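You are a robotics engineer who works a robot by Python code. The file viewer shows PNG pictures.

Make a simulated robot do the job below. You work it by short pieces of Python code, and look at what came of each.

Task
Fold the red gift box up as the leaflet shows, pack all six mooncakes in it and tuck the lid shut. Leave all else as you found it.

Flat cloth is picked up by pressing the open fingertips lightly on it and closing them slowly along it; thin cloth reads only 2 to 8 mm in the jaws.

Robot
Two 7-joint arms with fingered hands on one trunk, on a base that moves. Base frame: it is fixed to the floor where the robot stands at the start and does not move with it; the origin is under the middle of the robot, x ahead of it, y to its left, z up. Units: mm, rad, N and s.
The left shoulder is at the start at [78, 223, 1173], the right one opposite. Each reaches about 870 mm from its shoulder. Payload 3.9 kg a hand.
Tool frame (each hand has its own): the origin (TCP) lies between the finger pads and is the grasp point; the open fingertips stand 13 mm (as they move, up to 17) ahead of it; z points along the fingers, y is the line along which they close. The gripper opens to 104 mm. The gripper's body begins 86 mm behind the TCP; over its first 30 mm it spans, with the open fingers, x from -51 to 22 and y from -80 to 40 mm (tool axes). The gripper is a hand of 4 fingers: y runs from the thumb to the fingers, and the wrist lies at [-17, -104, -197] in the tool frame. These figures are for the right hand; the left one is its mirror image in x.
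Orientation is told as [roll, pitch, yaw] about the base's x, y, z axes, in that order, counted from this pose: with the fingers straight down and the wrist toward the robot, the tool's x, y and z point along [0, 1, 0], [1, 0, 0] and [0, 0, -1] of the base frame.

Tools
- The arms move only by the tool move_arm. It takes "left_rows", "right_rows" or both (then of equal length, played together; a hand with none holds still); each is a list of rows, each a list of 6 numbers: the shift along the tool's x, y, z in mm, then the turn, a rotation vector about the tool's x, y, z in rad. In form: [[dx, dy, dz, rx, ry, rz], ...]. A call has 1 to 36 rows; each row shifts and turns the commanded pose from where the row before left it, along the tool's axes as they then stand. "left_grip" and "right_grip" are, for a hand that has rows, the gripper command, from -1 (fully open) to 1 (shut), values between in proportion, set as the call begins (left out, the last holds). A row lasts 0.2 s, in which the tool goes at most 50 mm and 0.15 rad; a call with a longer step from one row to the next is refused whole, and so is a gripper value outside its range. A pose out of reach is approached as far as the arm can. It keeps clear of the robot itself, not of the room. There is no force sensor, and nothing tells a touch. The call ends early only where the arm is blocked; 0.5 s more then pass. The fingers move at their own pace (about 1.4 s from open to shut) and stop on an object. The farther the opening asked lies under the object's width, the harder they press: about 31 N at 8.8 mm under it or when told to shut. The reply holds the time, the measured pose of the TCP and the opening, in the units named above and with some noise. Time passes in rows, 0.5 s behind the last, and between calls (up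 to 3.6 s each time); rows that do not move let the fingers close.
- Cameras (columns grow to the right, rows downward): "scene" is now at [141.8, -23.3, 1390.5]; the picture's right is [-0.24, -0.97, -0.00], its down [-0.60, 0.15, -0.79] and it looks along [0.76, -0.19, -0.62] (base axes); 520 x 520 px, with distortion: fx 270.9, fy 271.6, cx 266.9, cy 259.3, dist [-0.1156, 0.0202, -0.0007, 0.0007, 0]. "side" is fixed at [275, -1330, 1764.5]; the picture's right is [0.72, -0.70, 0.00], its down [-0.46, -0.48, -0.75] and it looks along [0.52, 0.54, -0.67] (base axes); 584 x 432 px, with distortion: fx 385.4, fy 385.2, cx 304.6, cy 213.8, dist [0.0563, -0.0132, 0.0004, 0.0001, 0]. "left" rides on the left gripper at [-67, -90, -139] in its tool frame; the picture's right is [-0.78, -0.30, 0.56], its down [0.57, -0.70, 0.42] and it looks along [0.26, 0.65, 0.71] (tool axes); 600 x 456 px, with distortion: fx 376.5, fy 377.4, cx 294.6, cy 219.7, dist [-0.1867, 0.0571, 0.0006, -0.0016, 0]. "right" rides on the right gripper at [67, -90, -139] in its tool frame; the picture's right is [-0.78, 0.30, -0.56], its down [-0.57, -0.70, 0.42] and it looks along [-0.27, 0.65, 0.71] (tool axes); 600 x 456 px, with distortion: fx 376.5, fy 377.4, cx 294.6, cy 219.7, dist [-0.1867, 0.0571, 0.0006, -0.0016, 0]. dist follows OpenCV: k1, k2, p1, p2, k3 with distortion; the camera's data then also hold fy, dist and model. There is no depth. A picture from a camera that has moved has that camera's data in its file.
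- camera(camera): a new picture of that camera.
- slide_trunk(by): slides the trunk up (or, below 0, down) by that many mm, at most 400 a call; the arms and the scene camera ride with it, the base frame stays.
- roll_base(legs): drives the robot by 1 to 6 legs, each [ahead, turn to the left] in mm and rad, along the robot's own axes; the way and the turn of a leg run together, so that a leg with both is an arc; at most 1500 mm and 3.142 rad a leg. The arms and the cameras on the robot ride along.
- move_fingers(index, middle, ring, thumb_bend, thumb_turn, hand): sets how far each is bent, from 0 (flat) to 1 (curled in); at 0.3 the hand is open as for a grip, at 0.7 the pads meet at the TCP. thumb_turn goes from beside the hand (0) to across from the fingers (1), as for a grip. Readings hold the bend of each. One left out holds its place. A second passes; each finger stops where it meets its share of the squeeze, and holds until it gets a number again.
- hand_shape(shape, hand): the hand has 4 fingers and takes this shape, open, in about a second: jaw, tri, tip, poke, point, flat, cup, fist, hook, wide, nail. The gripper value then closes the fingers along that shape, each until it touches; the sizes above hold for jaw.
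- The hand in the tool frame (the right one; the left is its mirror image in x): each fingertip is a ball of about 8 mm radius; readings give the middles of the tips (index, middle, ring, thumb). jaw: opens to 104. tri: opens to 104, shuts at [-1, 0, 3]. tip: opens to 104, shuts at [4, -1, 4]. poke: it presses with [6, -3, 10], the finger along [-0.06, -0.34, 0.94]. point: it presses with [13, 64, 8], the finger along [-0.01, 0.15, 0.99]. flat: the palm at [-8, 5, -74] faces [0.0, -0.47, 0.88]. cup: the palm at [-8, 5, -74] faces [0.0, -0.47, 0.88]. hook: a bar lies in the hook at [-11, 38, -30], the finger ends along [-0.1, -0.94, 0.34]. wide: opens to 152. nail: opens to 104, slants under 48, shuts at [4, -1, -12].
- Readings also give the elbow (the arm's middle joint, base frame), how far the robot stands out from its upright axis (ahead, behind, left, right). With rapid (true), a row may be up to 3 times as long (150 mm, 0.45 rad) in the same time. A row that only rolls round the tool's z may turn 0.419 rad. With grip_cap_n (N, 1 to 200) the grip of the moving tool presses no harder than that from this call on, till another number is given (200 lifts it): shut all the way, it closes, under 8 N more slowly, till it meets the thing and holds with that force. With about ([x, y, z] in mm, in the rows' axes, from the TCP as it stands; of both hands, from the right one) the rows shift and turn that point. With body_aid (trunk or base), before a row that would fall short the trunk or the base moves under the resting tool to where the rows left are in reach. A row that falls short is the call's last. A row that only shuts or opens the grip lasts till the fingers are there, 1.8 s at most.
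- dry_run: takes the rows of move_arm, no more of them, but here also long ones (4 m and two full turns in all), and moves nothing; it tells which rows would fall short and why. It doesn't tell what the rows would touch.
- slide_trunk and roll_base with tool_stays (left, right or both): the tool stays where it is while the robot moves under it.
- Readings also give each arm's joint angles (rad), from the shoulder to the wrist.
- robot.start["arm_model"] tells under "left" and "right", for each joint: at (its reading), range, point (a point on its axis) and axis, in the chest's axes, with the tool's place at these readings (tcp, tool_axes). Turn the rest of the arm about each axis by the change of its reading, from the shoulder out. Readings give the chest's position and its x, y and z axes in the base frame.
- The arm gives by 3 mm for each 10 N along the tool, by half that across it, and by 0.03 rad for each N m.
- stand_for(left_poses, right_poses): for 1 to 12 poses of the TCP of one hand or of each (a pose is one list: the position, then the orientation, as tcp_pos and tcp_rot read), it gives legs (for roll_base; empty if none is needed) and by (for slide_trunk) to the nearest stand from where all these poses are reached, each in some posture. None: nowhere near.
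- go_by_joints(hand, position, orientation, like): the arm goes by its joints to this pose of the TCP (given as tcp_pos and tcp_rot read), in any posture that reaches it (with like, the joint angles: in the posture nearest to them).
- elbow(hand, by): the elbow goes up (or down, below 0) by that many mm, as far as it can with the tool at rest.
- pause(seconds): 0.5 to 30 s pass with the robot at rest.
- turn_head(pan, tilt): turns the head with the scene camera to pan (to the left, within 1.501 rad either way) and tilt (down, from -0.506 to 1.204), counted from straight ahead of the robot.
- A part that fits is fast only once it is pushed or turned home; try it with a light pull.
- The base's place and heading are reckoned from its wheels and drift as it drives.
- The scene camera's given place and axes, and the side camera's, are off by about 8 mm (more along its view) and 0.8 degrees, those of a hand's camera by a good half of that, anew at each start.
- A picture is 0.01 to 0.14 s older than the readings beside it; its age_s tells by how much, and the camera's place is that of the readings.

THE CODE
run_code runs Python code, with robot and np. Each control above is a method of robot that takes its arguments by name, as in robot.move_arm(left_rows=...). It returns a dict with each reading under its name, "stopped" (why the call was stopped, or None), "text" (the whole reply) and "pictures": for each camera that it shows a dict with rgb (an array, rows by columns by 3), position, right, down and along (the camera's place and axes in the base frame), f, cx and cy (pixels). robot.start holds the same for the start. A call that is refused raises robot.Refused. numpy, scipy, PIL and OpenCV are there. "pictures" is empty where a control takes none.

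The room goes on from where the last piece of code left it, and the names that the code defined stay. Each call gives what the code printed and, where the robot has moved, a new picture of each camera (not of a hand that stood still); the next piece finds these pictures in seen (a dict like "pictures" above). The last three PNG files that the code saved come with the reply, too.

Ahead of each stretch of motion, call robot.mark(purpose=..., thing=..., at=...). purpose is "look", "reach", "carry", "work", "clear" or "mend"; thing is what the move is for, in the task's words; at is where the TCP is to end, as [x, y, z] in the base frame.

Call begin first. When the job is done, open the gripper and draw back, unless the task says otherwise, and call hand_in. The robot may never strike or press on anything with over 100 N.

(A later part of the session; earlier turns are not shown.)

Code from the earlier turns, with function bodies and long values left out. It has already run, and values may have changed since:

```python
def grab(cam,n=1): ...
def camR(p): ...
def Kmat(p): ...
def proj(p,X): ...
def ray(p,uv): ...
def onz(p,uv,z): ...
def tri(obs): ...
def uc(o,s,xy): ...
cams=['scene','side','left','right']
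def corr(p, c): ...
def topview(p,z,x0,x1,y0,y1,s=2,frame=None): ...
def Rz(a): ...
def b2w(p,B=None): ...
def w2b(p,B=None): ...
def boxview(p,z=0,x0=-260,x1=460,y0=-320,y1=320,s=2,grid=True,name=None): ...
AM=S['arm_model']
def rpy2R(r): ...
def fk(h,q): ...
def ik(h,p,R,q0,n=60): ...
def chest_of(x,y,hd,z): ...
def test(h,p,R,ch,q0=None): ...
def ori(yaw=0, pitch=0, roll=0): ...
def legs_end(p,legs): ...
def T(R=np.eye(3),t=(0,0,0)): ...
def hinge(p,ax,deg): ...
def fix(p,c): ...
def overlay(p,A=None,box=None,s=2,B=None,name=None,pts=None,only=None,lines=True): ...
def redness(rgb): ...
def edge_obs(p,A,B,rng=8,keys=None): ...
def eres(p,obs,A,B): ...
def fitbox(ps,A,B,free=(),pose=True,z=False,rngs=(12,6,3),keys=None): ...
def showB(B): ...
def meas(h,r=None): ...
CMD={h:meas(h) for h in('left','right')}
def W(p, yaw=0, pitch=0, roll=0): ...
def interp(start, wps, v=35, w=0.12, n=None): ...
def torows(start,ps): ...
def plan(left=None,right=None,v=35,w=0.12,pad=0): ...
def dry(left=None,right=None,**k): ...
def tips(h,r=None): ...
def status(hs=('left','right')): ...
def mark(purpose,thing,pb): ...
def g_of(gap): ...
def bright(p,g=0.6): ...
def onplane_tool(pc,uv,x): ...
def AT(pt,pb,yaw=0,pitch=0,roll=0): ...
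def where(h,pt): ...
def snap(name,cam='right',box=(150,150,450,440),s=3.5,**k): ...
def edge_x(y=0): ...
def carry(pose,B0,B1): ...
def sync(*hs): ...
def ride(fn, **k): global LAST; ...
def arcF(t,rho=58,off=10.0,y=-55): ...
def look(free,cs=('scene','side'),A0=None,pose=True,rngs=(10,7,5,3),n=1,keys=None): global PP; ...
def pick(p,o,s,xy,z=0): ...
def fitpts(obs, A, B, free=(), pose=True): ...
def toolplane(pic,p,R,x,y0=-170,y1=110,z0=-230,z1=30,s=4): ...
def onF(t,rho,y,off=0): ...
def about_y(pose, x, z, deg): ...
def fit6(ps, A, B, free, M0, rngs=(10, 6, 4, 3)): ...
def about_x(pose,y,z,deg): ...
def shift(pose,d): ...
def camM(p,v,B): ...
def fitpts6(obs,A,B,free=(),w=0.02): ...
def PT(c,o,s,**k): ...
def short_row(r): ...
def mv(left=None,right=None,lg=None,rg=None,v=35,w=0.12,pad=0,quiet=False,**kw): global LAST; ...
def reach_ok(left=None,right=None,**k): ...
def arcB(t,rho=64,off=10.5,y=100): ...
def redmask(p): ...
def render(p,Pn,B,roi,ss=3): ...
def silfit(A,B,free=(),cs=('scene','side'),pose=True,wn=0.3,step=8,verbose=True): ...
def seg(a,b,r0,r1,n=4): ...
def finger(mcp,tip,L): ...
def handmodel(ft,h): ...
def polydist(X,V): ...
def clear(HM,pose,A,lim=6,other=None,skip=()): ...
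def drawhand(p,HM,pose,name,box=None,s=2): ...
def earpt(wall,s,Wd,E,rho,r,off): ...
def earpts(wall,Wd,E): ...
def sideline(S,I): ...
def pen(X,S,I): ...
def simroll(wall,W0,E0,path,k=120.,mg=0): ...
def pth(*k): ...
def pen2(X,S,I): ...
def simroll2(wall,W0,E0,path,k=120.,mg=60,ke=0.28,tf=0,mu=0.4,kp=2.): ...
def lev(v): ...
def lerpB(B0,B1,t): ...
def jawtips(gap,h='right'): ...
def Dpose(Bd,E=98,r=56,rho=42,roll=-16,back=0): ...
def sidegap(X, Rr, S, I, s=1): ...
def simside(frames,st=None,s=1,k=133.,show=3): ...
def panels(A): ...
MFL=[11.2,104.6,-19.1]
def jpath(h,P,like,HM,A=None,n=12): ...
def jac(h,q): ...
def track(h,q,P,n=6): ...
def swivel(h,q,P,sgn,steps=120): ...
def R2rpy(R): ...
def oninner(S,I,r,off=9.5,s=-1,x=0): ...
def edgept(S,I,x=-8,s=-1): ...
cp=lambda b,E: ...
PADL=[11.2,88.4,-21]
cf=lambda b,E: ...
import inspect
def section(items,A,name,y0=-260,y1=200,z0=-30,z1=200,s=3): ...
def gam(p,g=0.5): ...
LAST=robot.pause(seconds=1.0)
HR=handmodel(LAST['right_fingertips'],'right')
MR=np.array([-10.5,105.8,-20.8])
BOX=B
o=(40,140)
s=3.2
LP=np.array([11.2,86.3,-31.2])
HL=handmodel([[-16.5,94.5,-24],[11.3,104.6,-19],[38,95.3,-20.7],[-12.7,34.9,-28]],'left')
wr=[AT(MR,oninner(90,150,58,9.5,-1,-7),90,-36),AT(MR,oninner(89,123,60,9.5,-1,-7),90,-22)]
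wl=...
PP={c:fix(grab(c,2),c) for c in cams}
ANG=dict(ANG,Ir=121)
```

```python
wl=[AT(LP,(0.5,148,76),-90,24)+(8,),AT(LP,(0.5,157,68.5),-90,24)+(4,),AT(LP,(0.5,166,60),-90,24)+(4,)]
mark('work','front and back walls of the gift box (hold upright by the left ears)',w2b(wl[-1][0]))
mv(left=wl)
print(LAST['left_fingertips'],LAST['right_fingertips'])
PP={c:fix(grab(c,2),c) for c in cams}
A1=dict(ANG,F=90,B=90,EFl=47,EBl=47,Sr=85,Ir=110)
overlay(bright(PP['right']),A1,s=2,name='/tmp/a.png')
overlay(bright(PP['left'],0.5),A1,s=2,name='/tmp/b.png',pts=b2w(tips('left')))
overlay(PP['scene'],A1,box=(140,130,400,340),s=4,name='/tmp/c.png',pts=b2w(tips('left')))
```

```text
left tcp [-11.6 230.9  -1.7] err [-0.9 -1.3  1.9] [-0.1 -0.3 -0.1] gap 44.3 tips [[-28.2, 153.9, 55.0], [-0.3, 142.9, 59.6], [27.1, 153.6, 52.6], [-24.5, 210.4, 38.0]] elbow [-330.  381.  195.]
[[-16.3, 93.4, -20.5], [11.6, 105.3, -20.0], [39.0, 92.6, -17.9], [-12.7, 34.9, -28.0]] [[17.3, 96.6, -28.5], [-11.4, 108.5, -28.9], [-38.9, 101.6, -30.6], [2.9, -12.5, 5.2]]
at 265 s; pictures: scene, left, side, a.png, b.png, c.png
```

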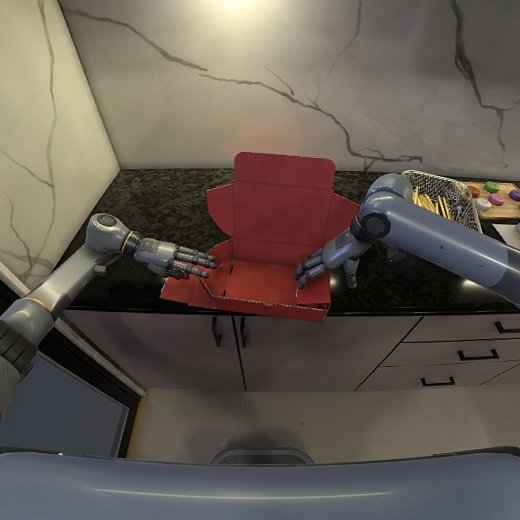

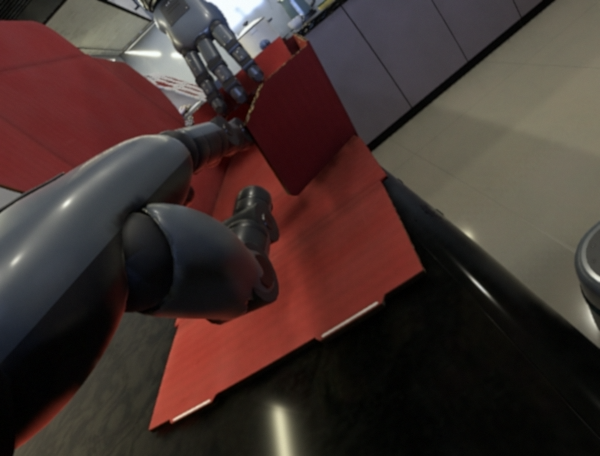

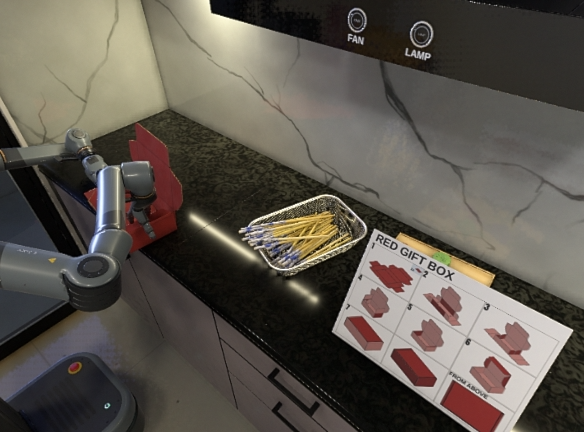

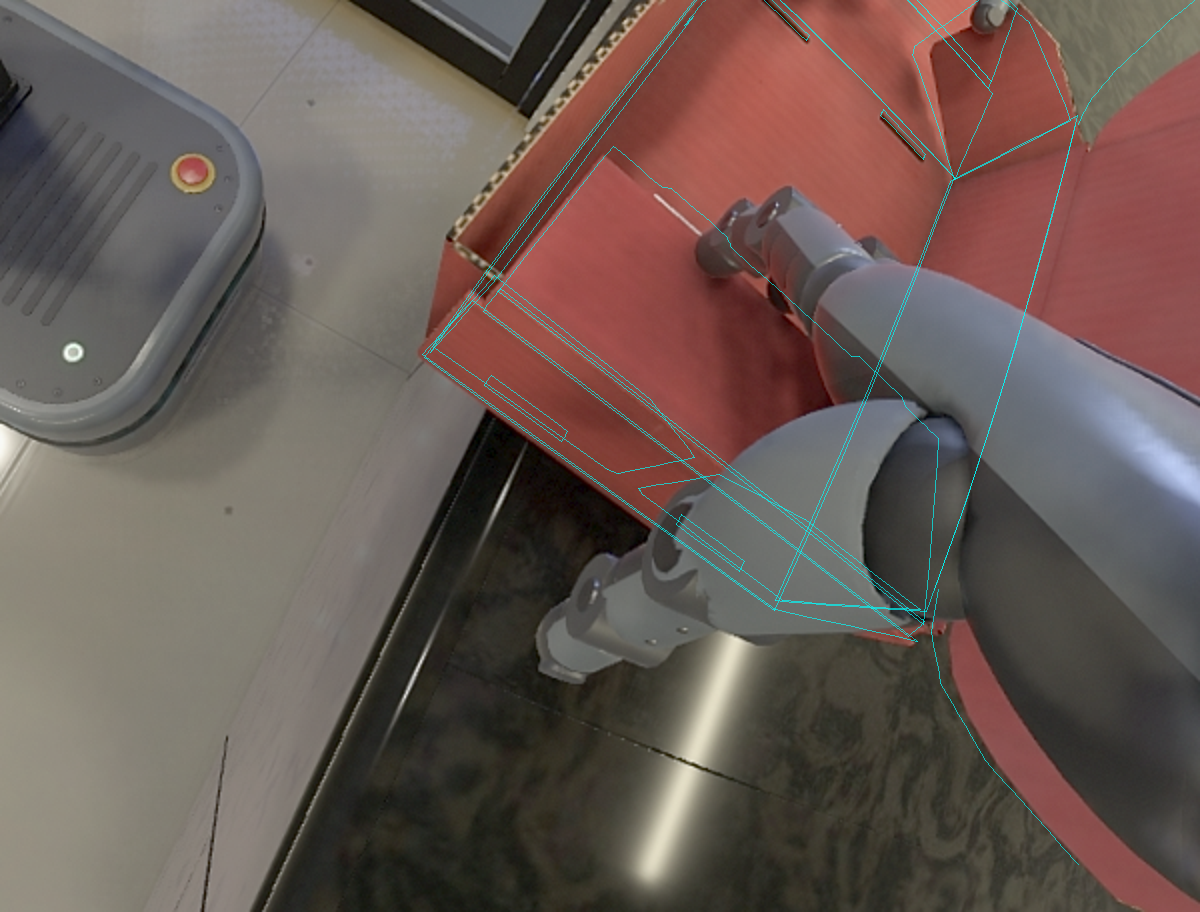

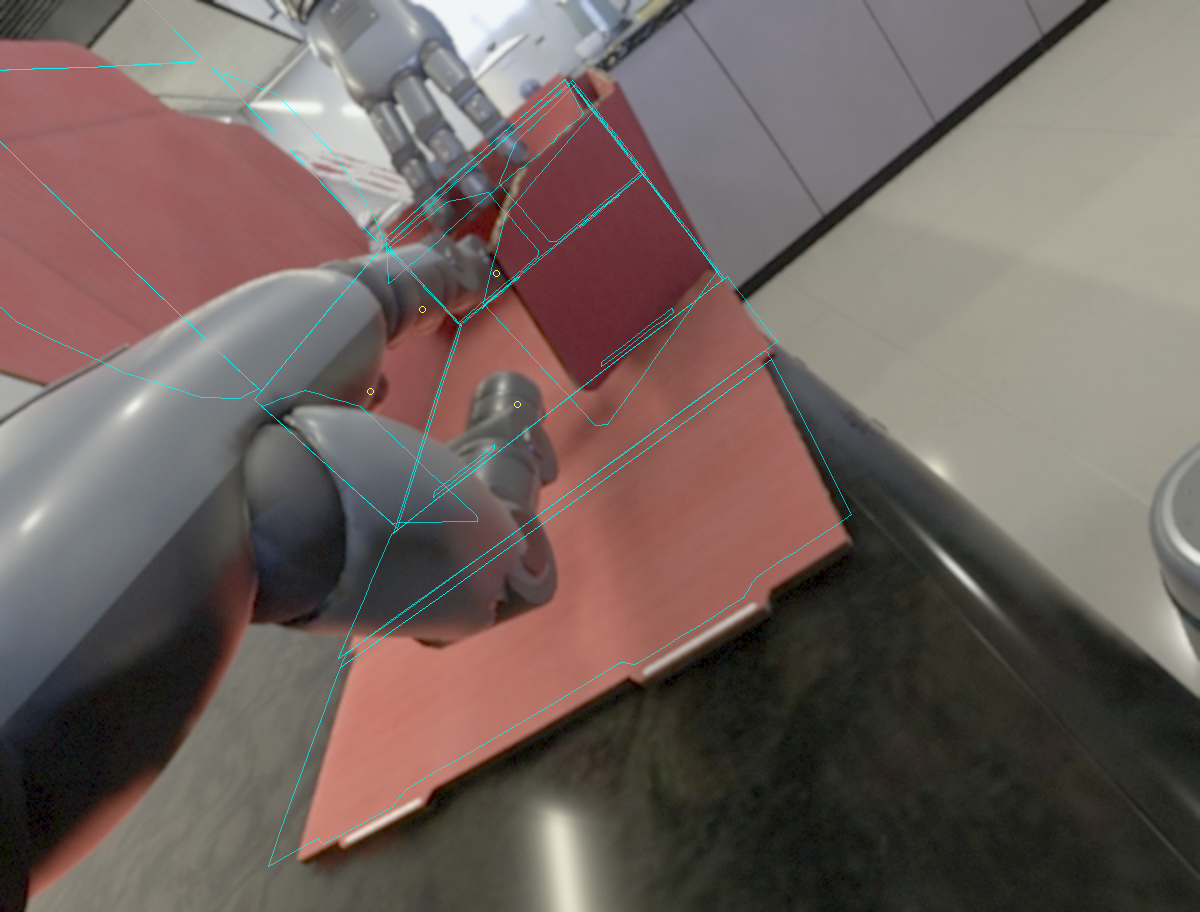

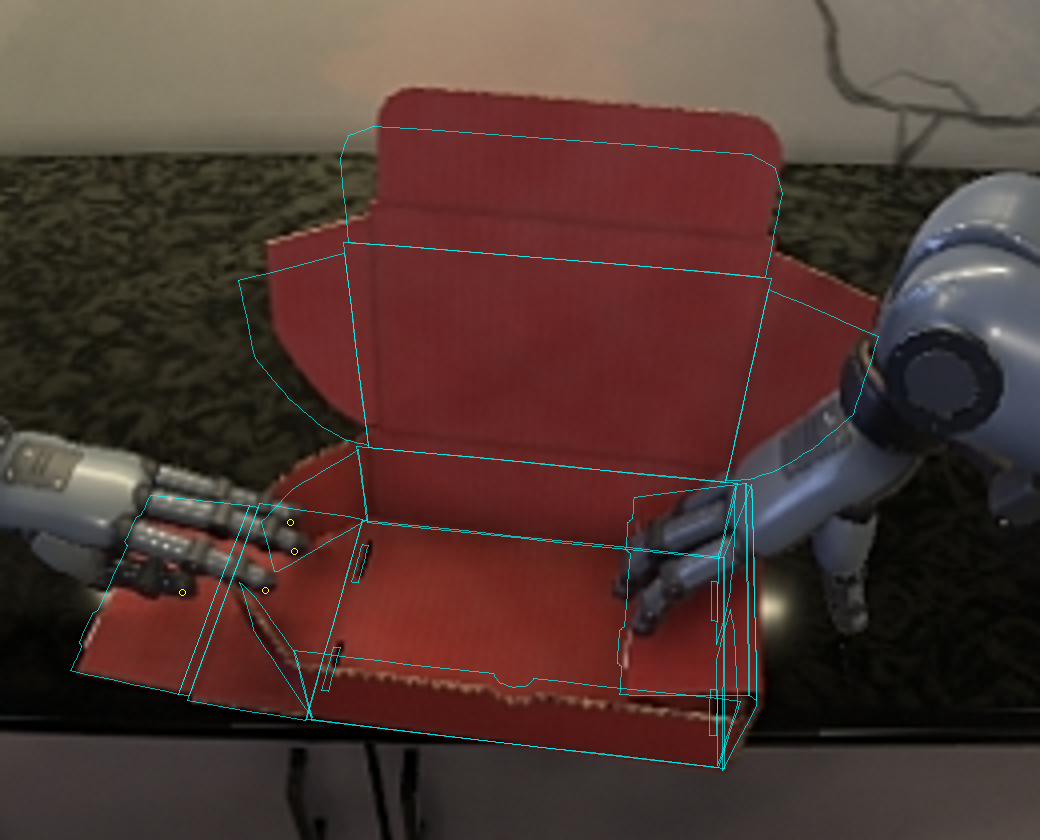

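```python
print(tips('right'))
A1=dict(ANG,F=80,B=80,EFl=50,EBl=50,Sr=85,Ir=112)
overlay(bright(PP['left'],0.5),A1,box=(160,10,330,150),s=7,name='/tmp/a.png',pts=b2w(tips('right')),only=['Sr','Rr','Ir'])
overlay(bright(PP['right'],0.6),A1,box=(190,50,460,230),s=4.5,name='/tmp/b.png',pts=b2w(tips('right')),only=['Sr','Rr','Ir','F','EFr'])
overlay(bright(PP['scene'],0.6),A1,box=(275,235,365,330),s=10,name='/tmp/c.png',pts=b2w(tips('right')),only=['Sr','Rr','Ir','F'])
```

```text
[[ -34.3  -67.7   62.9]
 [  -5.6  -56.5   59. ]
 [  21.9  -62.2   63.2]
 [ -19.8 -181.5   72. ]]
at 265 s; pictures: a.png, b.png, c.png
```

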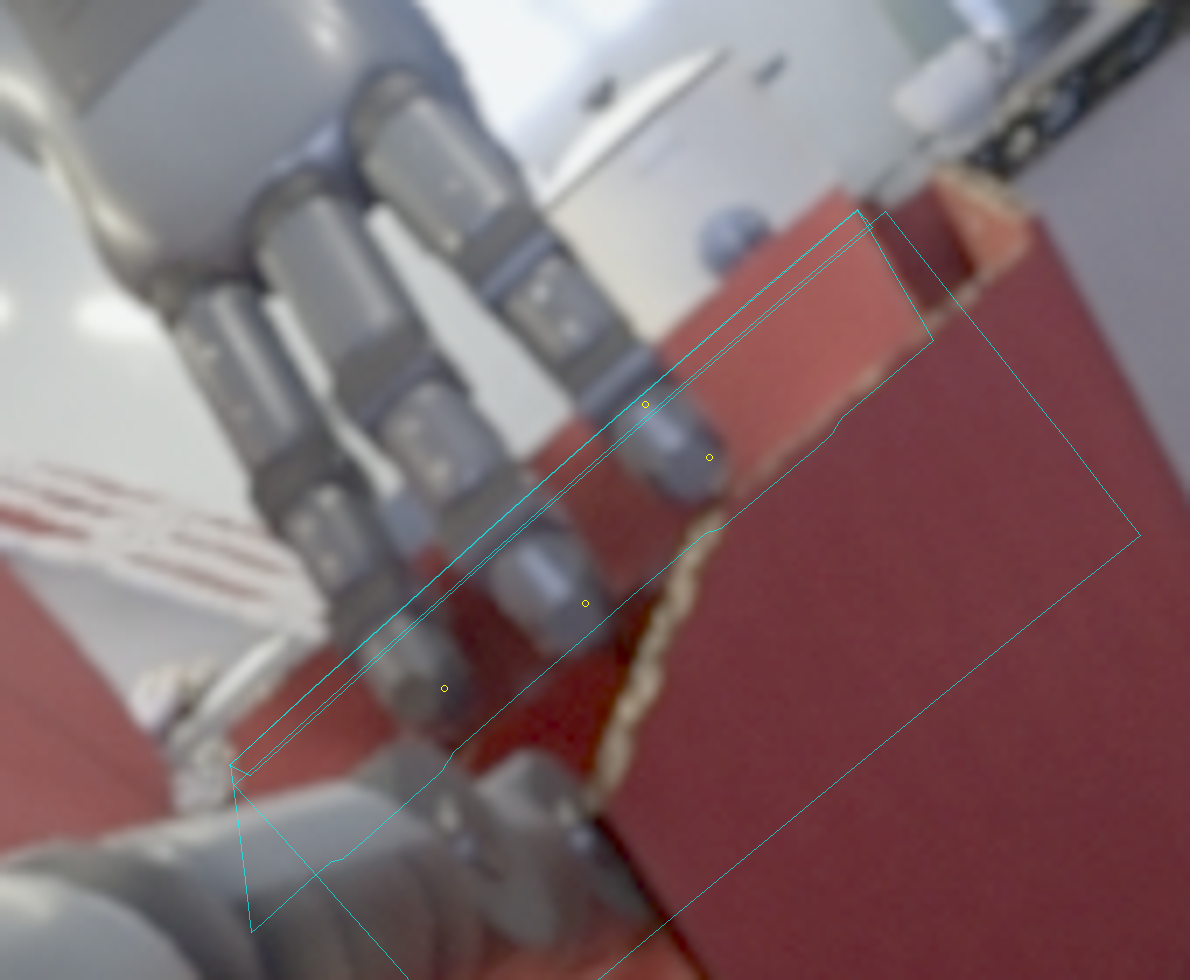

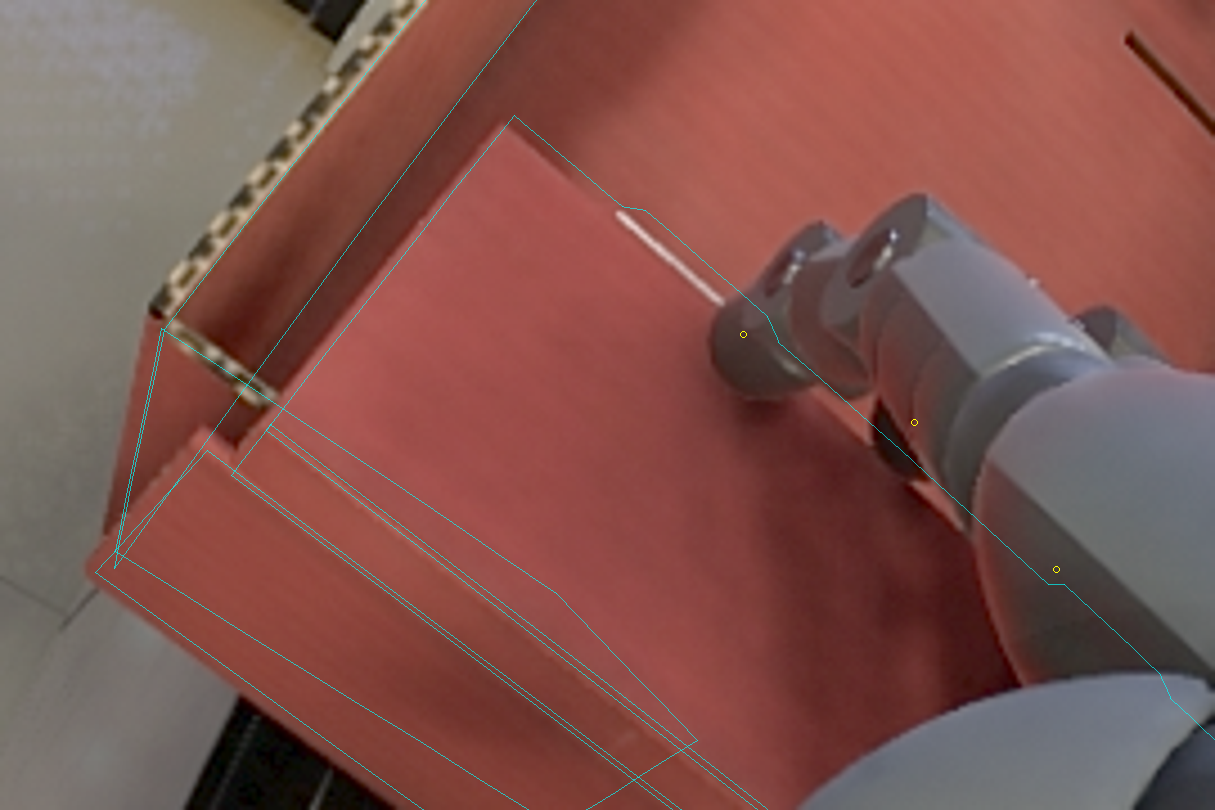

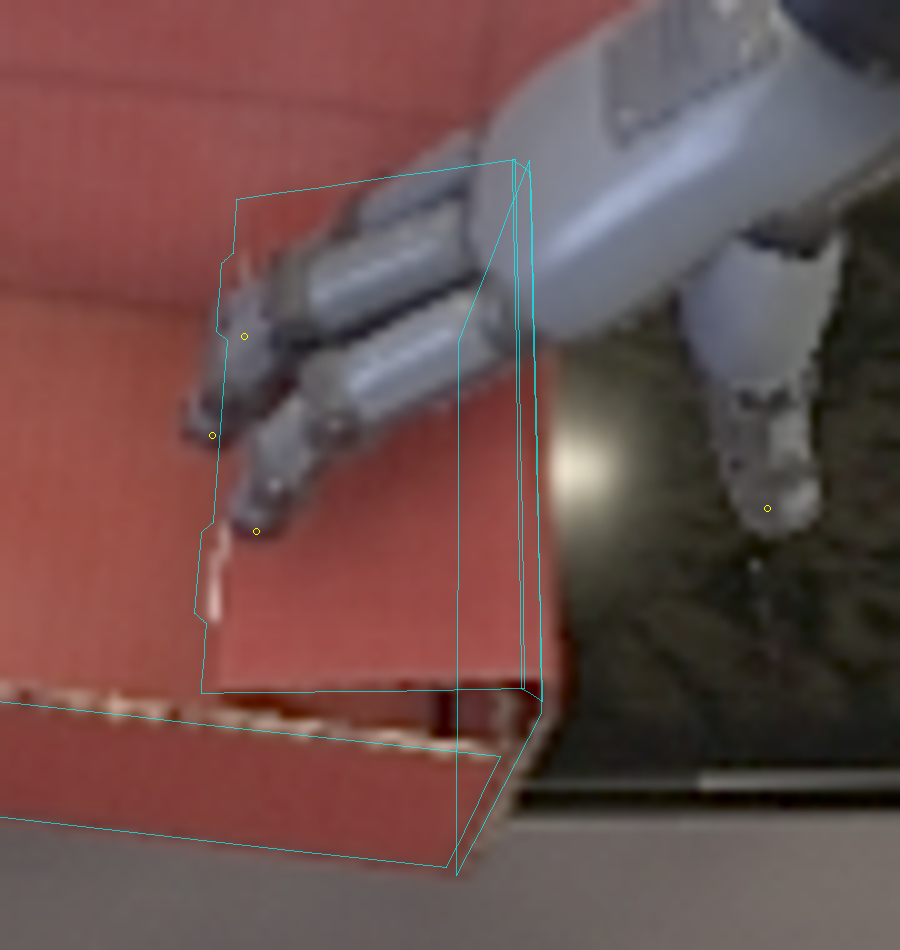

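```python
ANG=dict(ANG,F=80,B=80,EFl=60,EBl=60,Sr=85,Ir=115)
HR=handmodel(LAST['right_fingertips'],'right')
PV=np.array([-18,107,-29.5]); pv0=w2b(CMD['right'][0]+CMD['right'][1]@PV); print(pv0)
pv1=pv0+oninner(90,94,68,8)-oninner(85,115,68,8); print(pv1)
wr=[AT(PV,pv1,88,-22)+(8,),AT(PV,pv1,50,-20),AT(PV,pv1+[2,0,0],26,3)]
A1=dict(ANG,Sr=90,Ir=94)
ch=(np.array(LAST['chest position']),np.array(LAST['chest axes']).T)
q=np.array(LAST['right_joint angles'])
for P in interp(CMD['right'],wr):
    q,e=track('right',q,P); X=w2b(P[0]+np.array(LAST['right_fingertips'])@P[1].T).round()
    print(q.round(2),round(e,3),X[1:].tolist(),clear(HR,P,A1,lim=4))
print(np.array(AM['right']['range']).round(2).tolist())
print(reach_ok(right=wr))
```

```text
[  0.5 -59.2  59.4]
[  0.5 -51.4  79.1]
[ 0.7  1.1 -0.8  2.1  1.4 -1.4 -0.4] 0.0 [[-6.0, -55.0, 65.0], [21.0, -61.0, 69.0], [-22.0, -180.0, 79.0]] middletip/Ir -8, ringtip/Ir -6, indextip/Ir -6, middle/Ir -0, ring/Ir 2, index/Ir 2
[ 0.8  1.1 -0.8  2.1  1.4 -1.4 -0.4] 0.0 [[-6.0, -53.0, 71.0], [21.0, -59.0, 76.0], [-23.0, -177.0, 85.0]] middletip/Ir -9, indextip/Ir -6, ringtip/Ir -6
[ 0.8  1.1 -0.8  2.1  1.4 -1.4 -0.4] 0.0 [[-6.0, -50.0, 78.0], [21.0, -57.0, 82.0], [-25.0, -174.0, 92.0]] middletip/Ir -2, indextip/Ir 1, ringtip/Ir 1
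[ 0.7  1.2 -0.8  2.2  1.4 -1.4 -0.2] 0.0 [[-4.0, -46.0, 78.0], [22.0, -56.0, 82.0], [-37.0, -168.0, 91.0]] middletip/Ir -2, indextip/Ir 1, ringtip/Ir 1
[ 0.7  1.2 -0.8  2.2  1.4 -1.4 -0.1] 0.0 [[-3.0, -44.0, 78.0], [22.0, -56.0, 82.0], [-49.0, -161.0, 90.0]] middletip/Ir -0, ringtip/Ir 1, indextip/Ir 2
[ 0.7  1.2 -0.8  2.3  1.3 -1.4  0.1] 0.0 [[-2.0, -43.0, 78.0], [21.0, -58.0, 82.0], [-60.0, -154.0, 90.0]] middletip/Ir 0, ringtip/Ir 1, indextip/Ir 2
[ 0.7  1.2 -0.8  2.3  1.2 -1.4  0.2] 0.0 [[-2.0, -43.0, 78.0], [20.0, -61.0, 82.0], [-72.0, -147.0, 89.0]] middletip/Ir 0, ringtip/Ir 1, indextip/Ir 4
[ 0.7  1.2 -0.8  2.4  1.2 -1.4  0.4] 0.0 [[-2.0, -44.0, 78.0], [17.0, -64.0, 82.0], [-84.0, -140.0, 88.0]] middletip/Ir -1, ringtip/Ir 1
[ 0.6  1.2 -0.8  2.4  1.1 -1.4  0.5] 0.0 [[-4.0, -46.0, 78.0], [13.0, -68.0, 82.0], [-95.0, -133.0, 87.0]] middletip/Ir -2, ringtip/Ir 0
[ 0.6  1.2 -0.8  2.5  1.  -1.3  0.6] 0.0 [[-0.0, -44.0, 78.0], [15.0, -68.0, 82.0], [-99.0, -124.0, 77.0]] middletip/Ir -0, ringtip/Ir 0, thumbtip/F 2, thumbtip/EFr 3
[ 0.5  1.2 -0.9  2.5  0.8 -1.3  0.8] 0.0 [[2.0, -43.0, 79.0], [15.0, -68.0, 82.0], [-103.0, -114.0, 68.0]] middletip/Ir 0, ringtip/Ir 0, thumbtip/F 3, thumbtip/EFr 4
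[ 0.2  0.9 -0.7  2.5  0.5 -1.4  0.6] 0.0 [[3.0, -43.0, 79.0], [13.0, -69.0, 82.0], [-106.0, -104.0, 58.0]] ringtip/Ir 0, middletip/Ir 1
[ 0.1  0.8 -0.8  2.5  0.3 -1.4  0.7] 0.0 [[3.0, -44.0, 79.0], [11.0, -71.0, 81.0], [-109.0, -94.0, 48.0]] ringtip/Ir -1, middletip/Ir 0
[ 0.1  0.8 -0.8  2.5  0.1 -1.3  0.8] 0.0 [[1.0, -45.0, 79.0], [7.0, -73.0, 80.0], [-112.0, -84.0, 38.0]] ringtip/Ir -2, middletip/Ir -1
[[-1.15, 2.97], [-0.4, 2.57], [-2.57, 2.57], [0.03, 2.51], [-2.86, 2.86], [-2.01, 2.01], [-3.0, 3.0]]
True
at 265 s; pictures: scene, side
```

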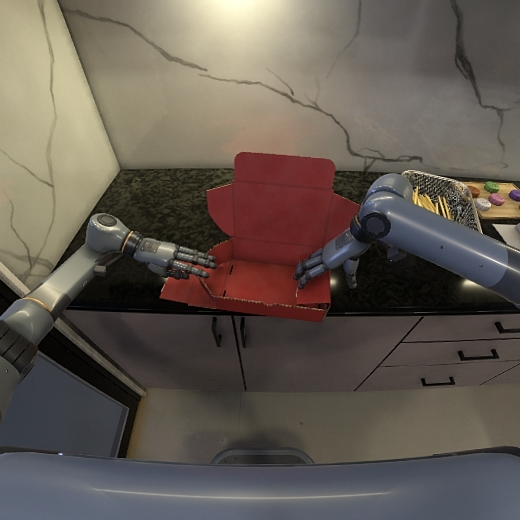

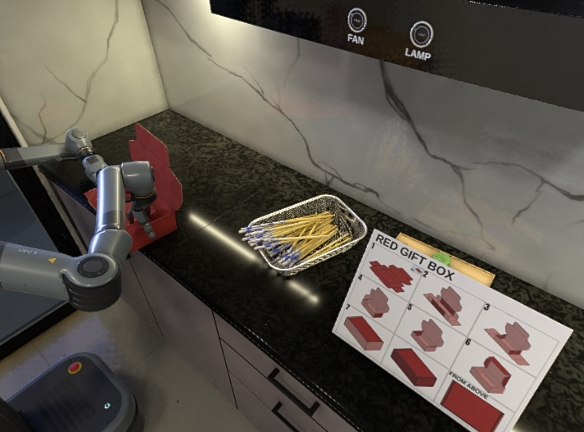

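```python
mark('reach','gift box (stand so that both hands reach the walls)',w2b(CMD['right'][0]))
LAST=robot.roll_base(legs=[[-25,-0.3]],tool_stays='both')
print(LAST['stopped'],LAST['robot x, y, heading'],LAST['chest position']); status()
print(LAST['left_joint angles'],LAST['right_joint angles'])
PP={c:fix(grab(c,2),c) for c in cams}
A1=dict(ANG,EFl=50,EBl=50)
overlay(bright(PP['right']),A1,s=2,name='/tmp/a.png')
overlay(bright(PP['left'],0.5),A1,s=2,name='/tmp/b.png',pts=b2w(tips('left')))
overlay(PP['scene'],A1,box=(60,130,320,340),s=4,name='/tmp/c.png',pts=b2w(tips('left')))
```

```text
None [3.6, -269.4, -0.165] [4.4, -269.8, 1221.3]
left tcp [-14.2 237.   -2.9] err [-3.5  4.9  0.7] [-0.2 -0.2  0.4] gap 44.7 tips [[-30.4, 160.0, 55.8], [-2.2, 149.2, 58.5], [24.1, 159.8, 56.1], [-26.9, 216.6, 36.9]] elbow [-332.  390.  213.]
right tcp [ -15.3 -163.9   70.6] err [ 2.2  5.5 -1.5] [ 0.1 -0.   0.5] gap 95.6 tips [[-32.6, -70.6, 59.8], [-5.7, -60.3, 53.5], [22.7, -59.1, 59.8], [-17.7, -178.8, 70.9]] elbow [-265. -421.  270.]
[0.185, 1.03, -0.332, 1.072, -0.923, 1.461, 1.234] [1.045, 0.635, -0.99, 1.682, 1.367, -1.48, -0.599]
at 269 s; pictures: scene, right, left, side, a.png, b.png, c.png
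```

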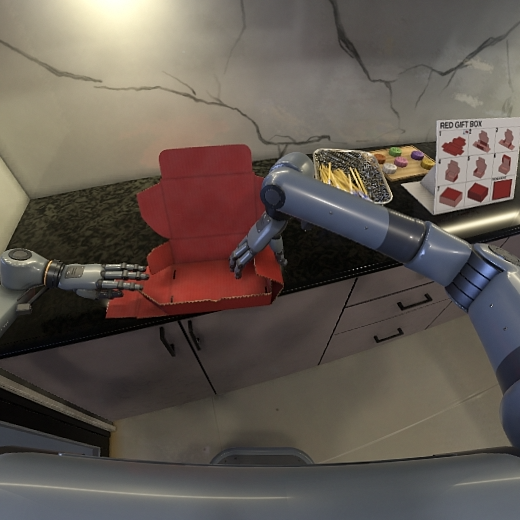

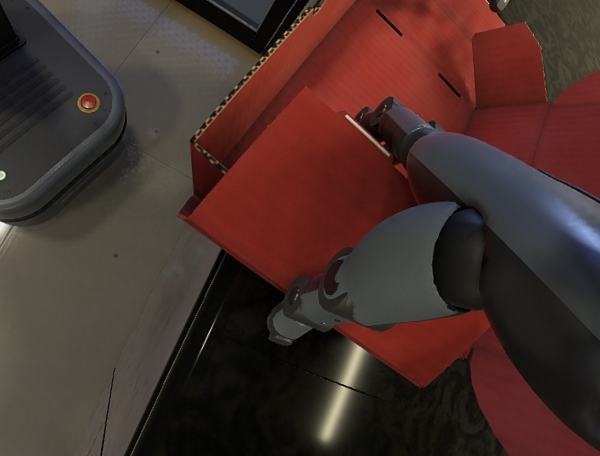

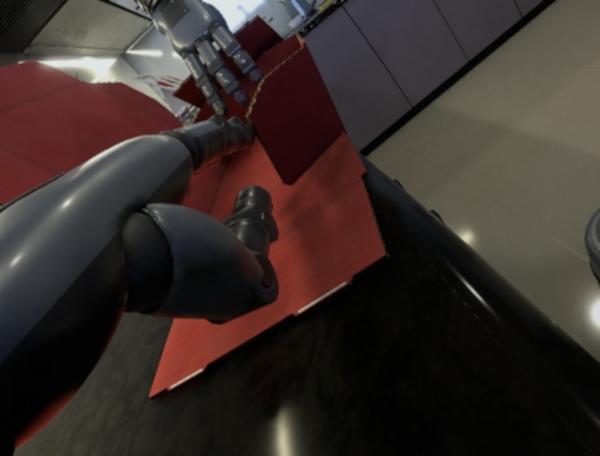

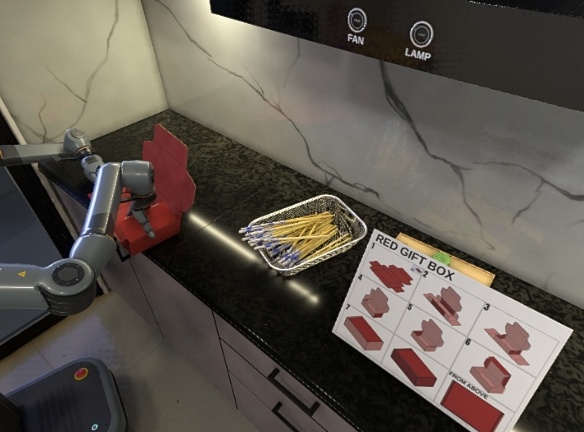

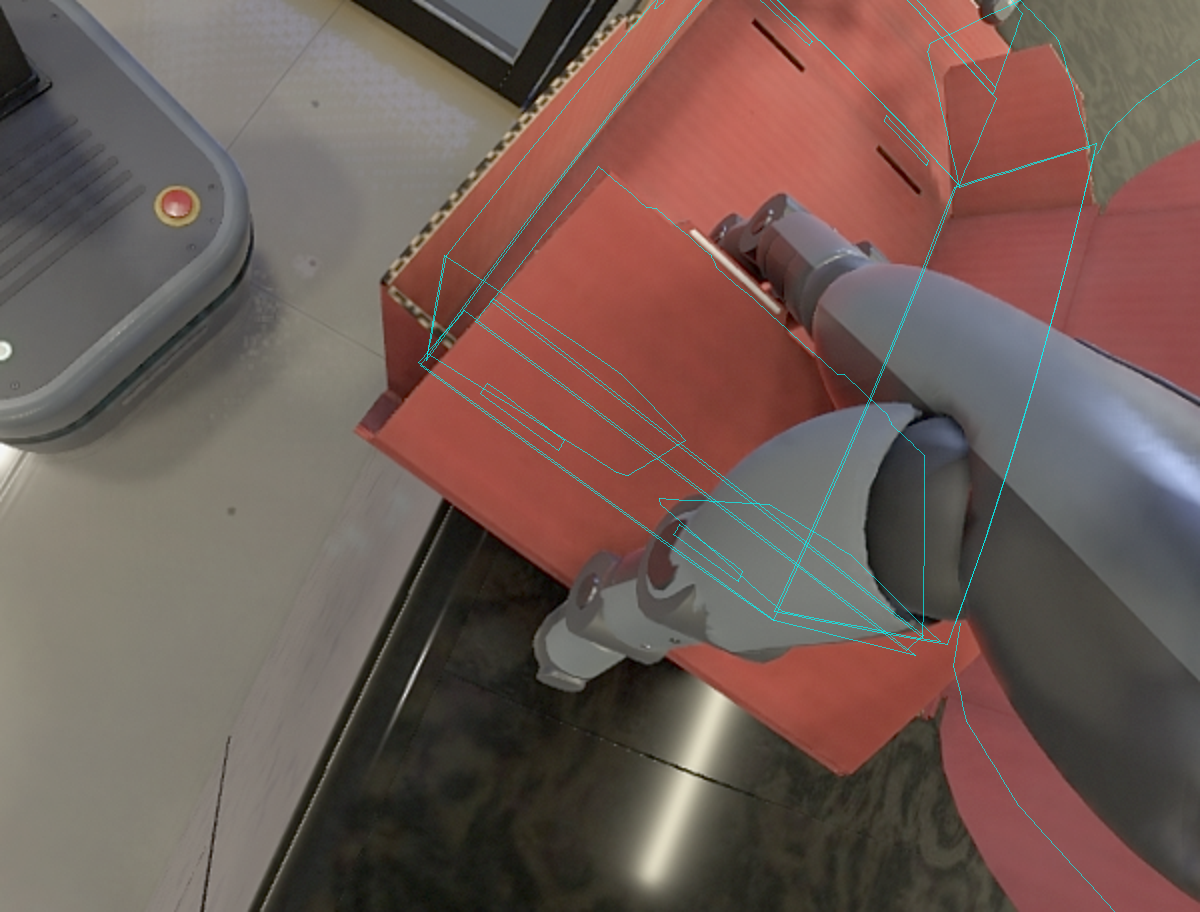

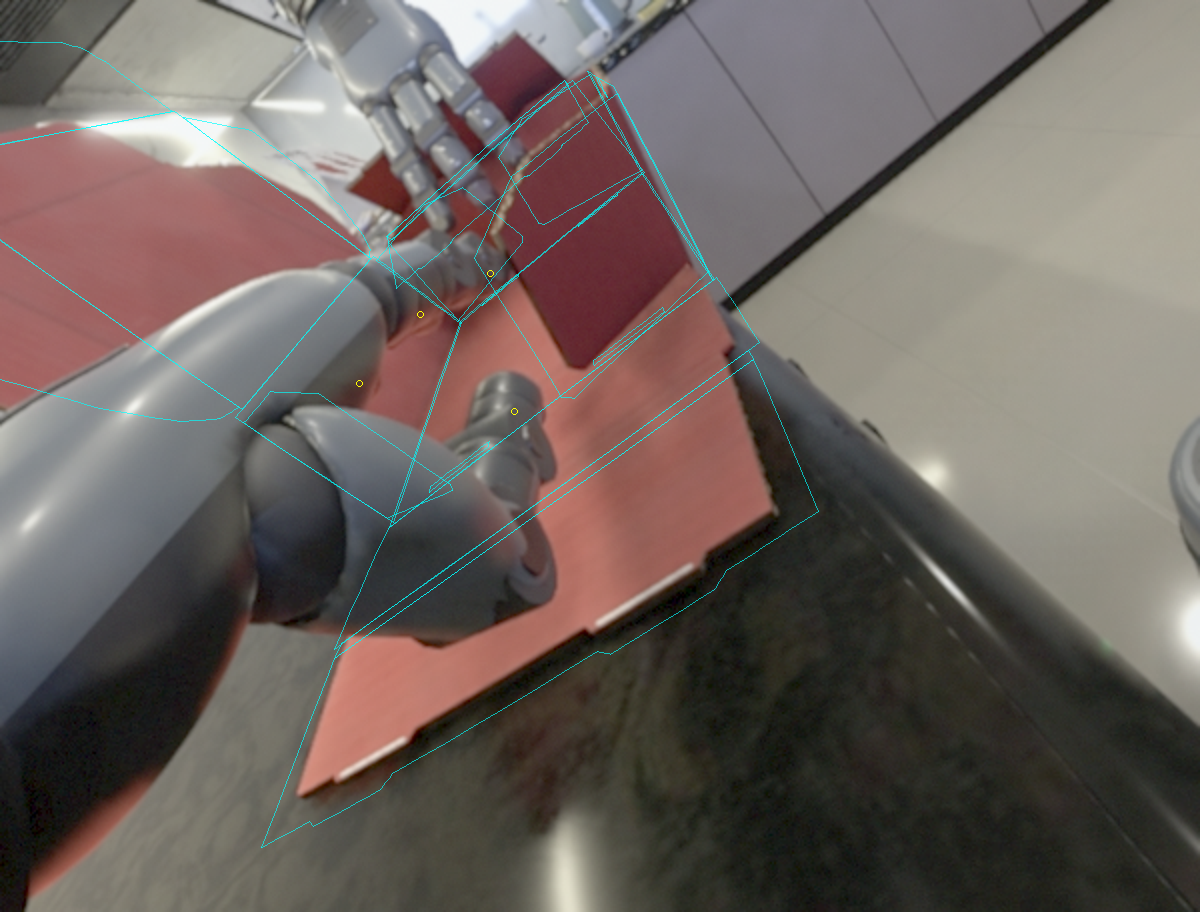

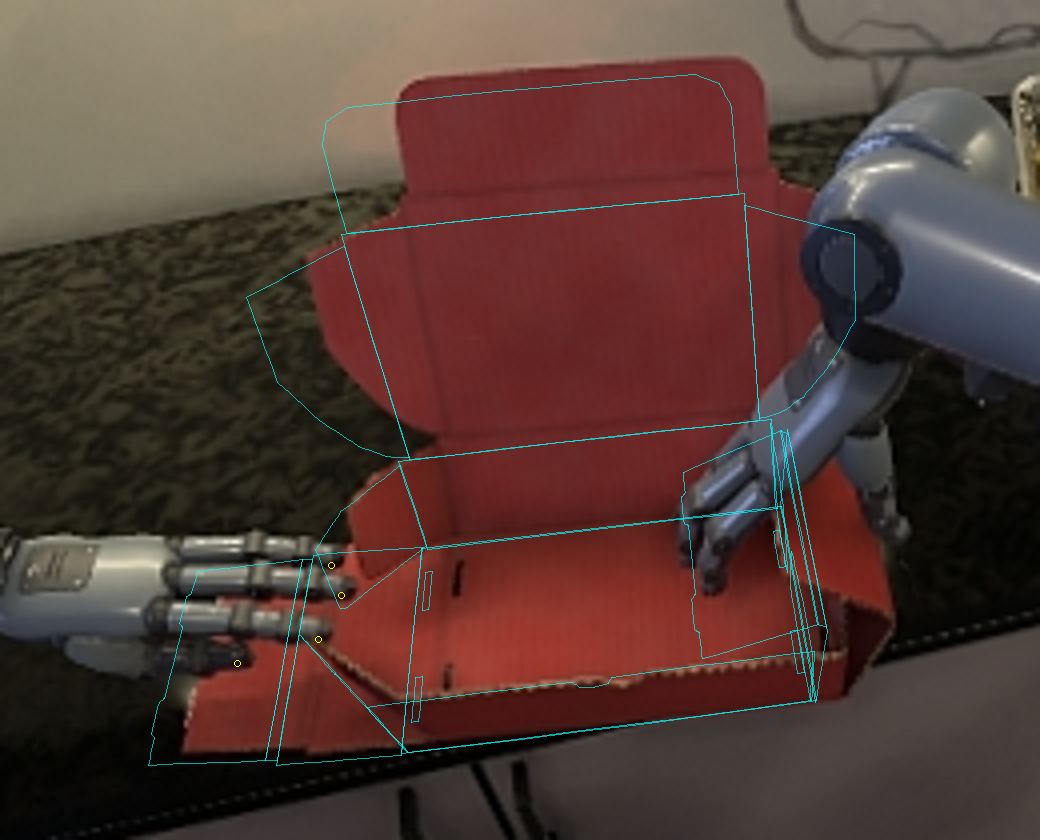

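```python
sync('left','right')
B0=dict(c=BOX['c']+np.array([3,-21,0]),th=BOX['th']-0.02)
A,B=silfit(dict(ANG,F=74,B=78,EFl=48,EBl=50,Sr=68,Ir=78),B0,['B','F','Sr','Ir'],step=3)
for c,bx,s,n in(('right',None,2,'a'),('left',None,2,'b'),('scene',(60,130,320,340),4,'c')):
    overlay(bright(PP[c],0.55),A,box=bx,s=s,B=B,name=f'/tmp/{n}.png')
```

```text
{'F': 79.9, 'B': 69.0, 'L': 0.0, 'EBl': 50.0, 'EBr': 91.0, 'EFl': 48.0, 'EFr': 91.0, 'TR': 0.0, 'Sl': 4.0, 'Il': 0.0, 'Sr': 68.7, 'Ir': 80.5} ([553.7, -251.4, 862.0], -2.13) cost 1818
at 269 s; pictures: a.png, b.png, c.png
```

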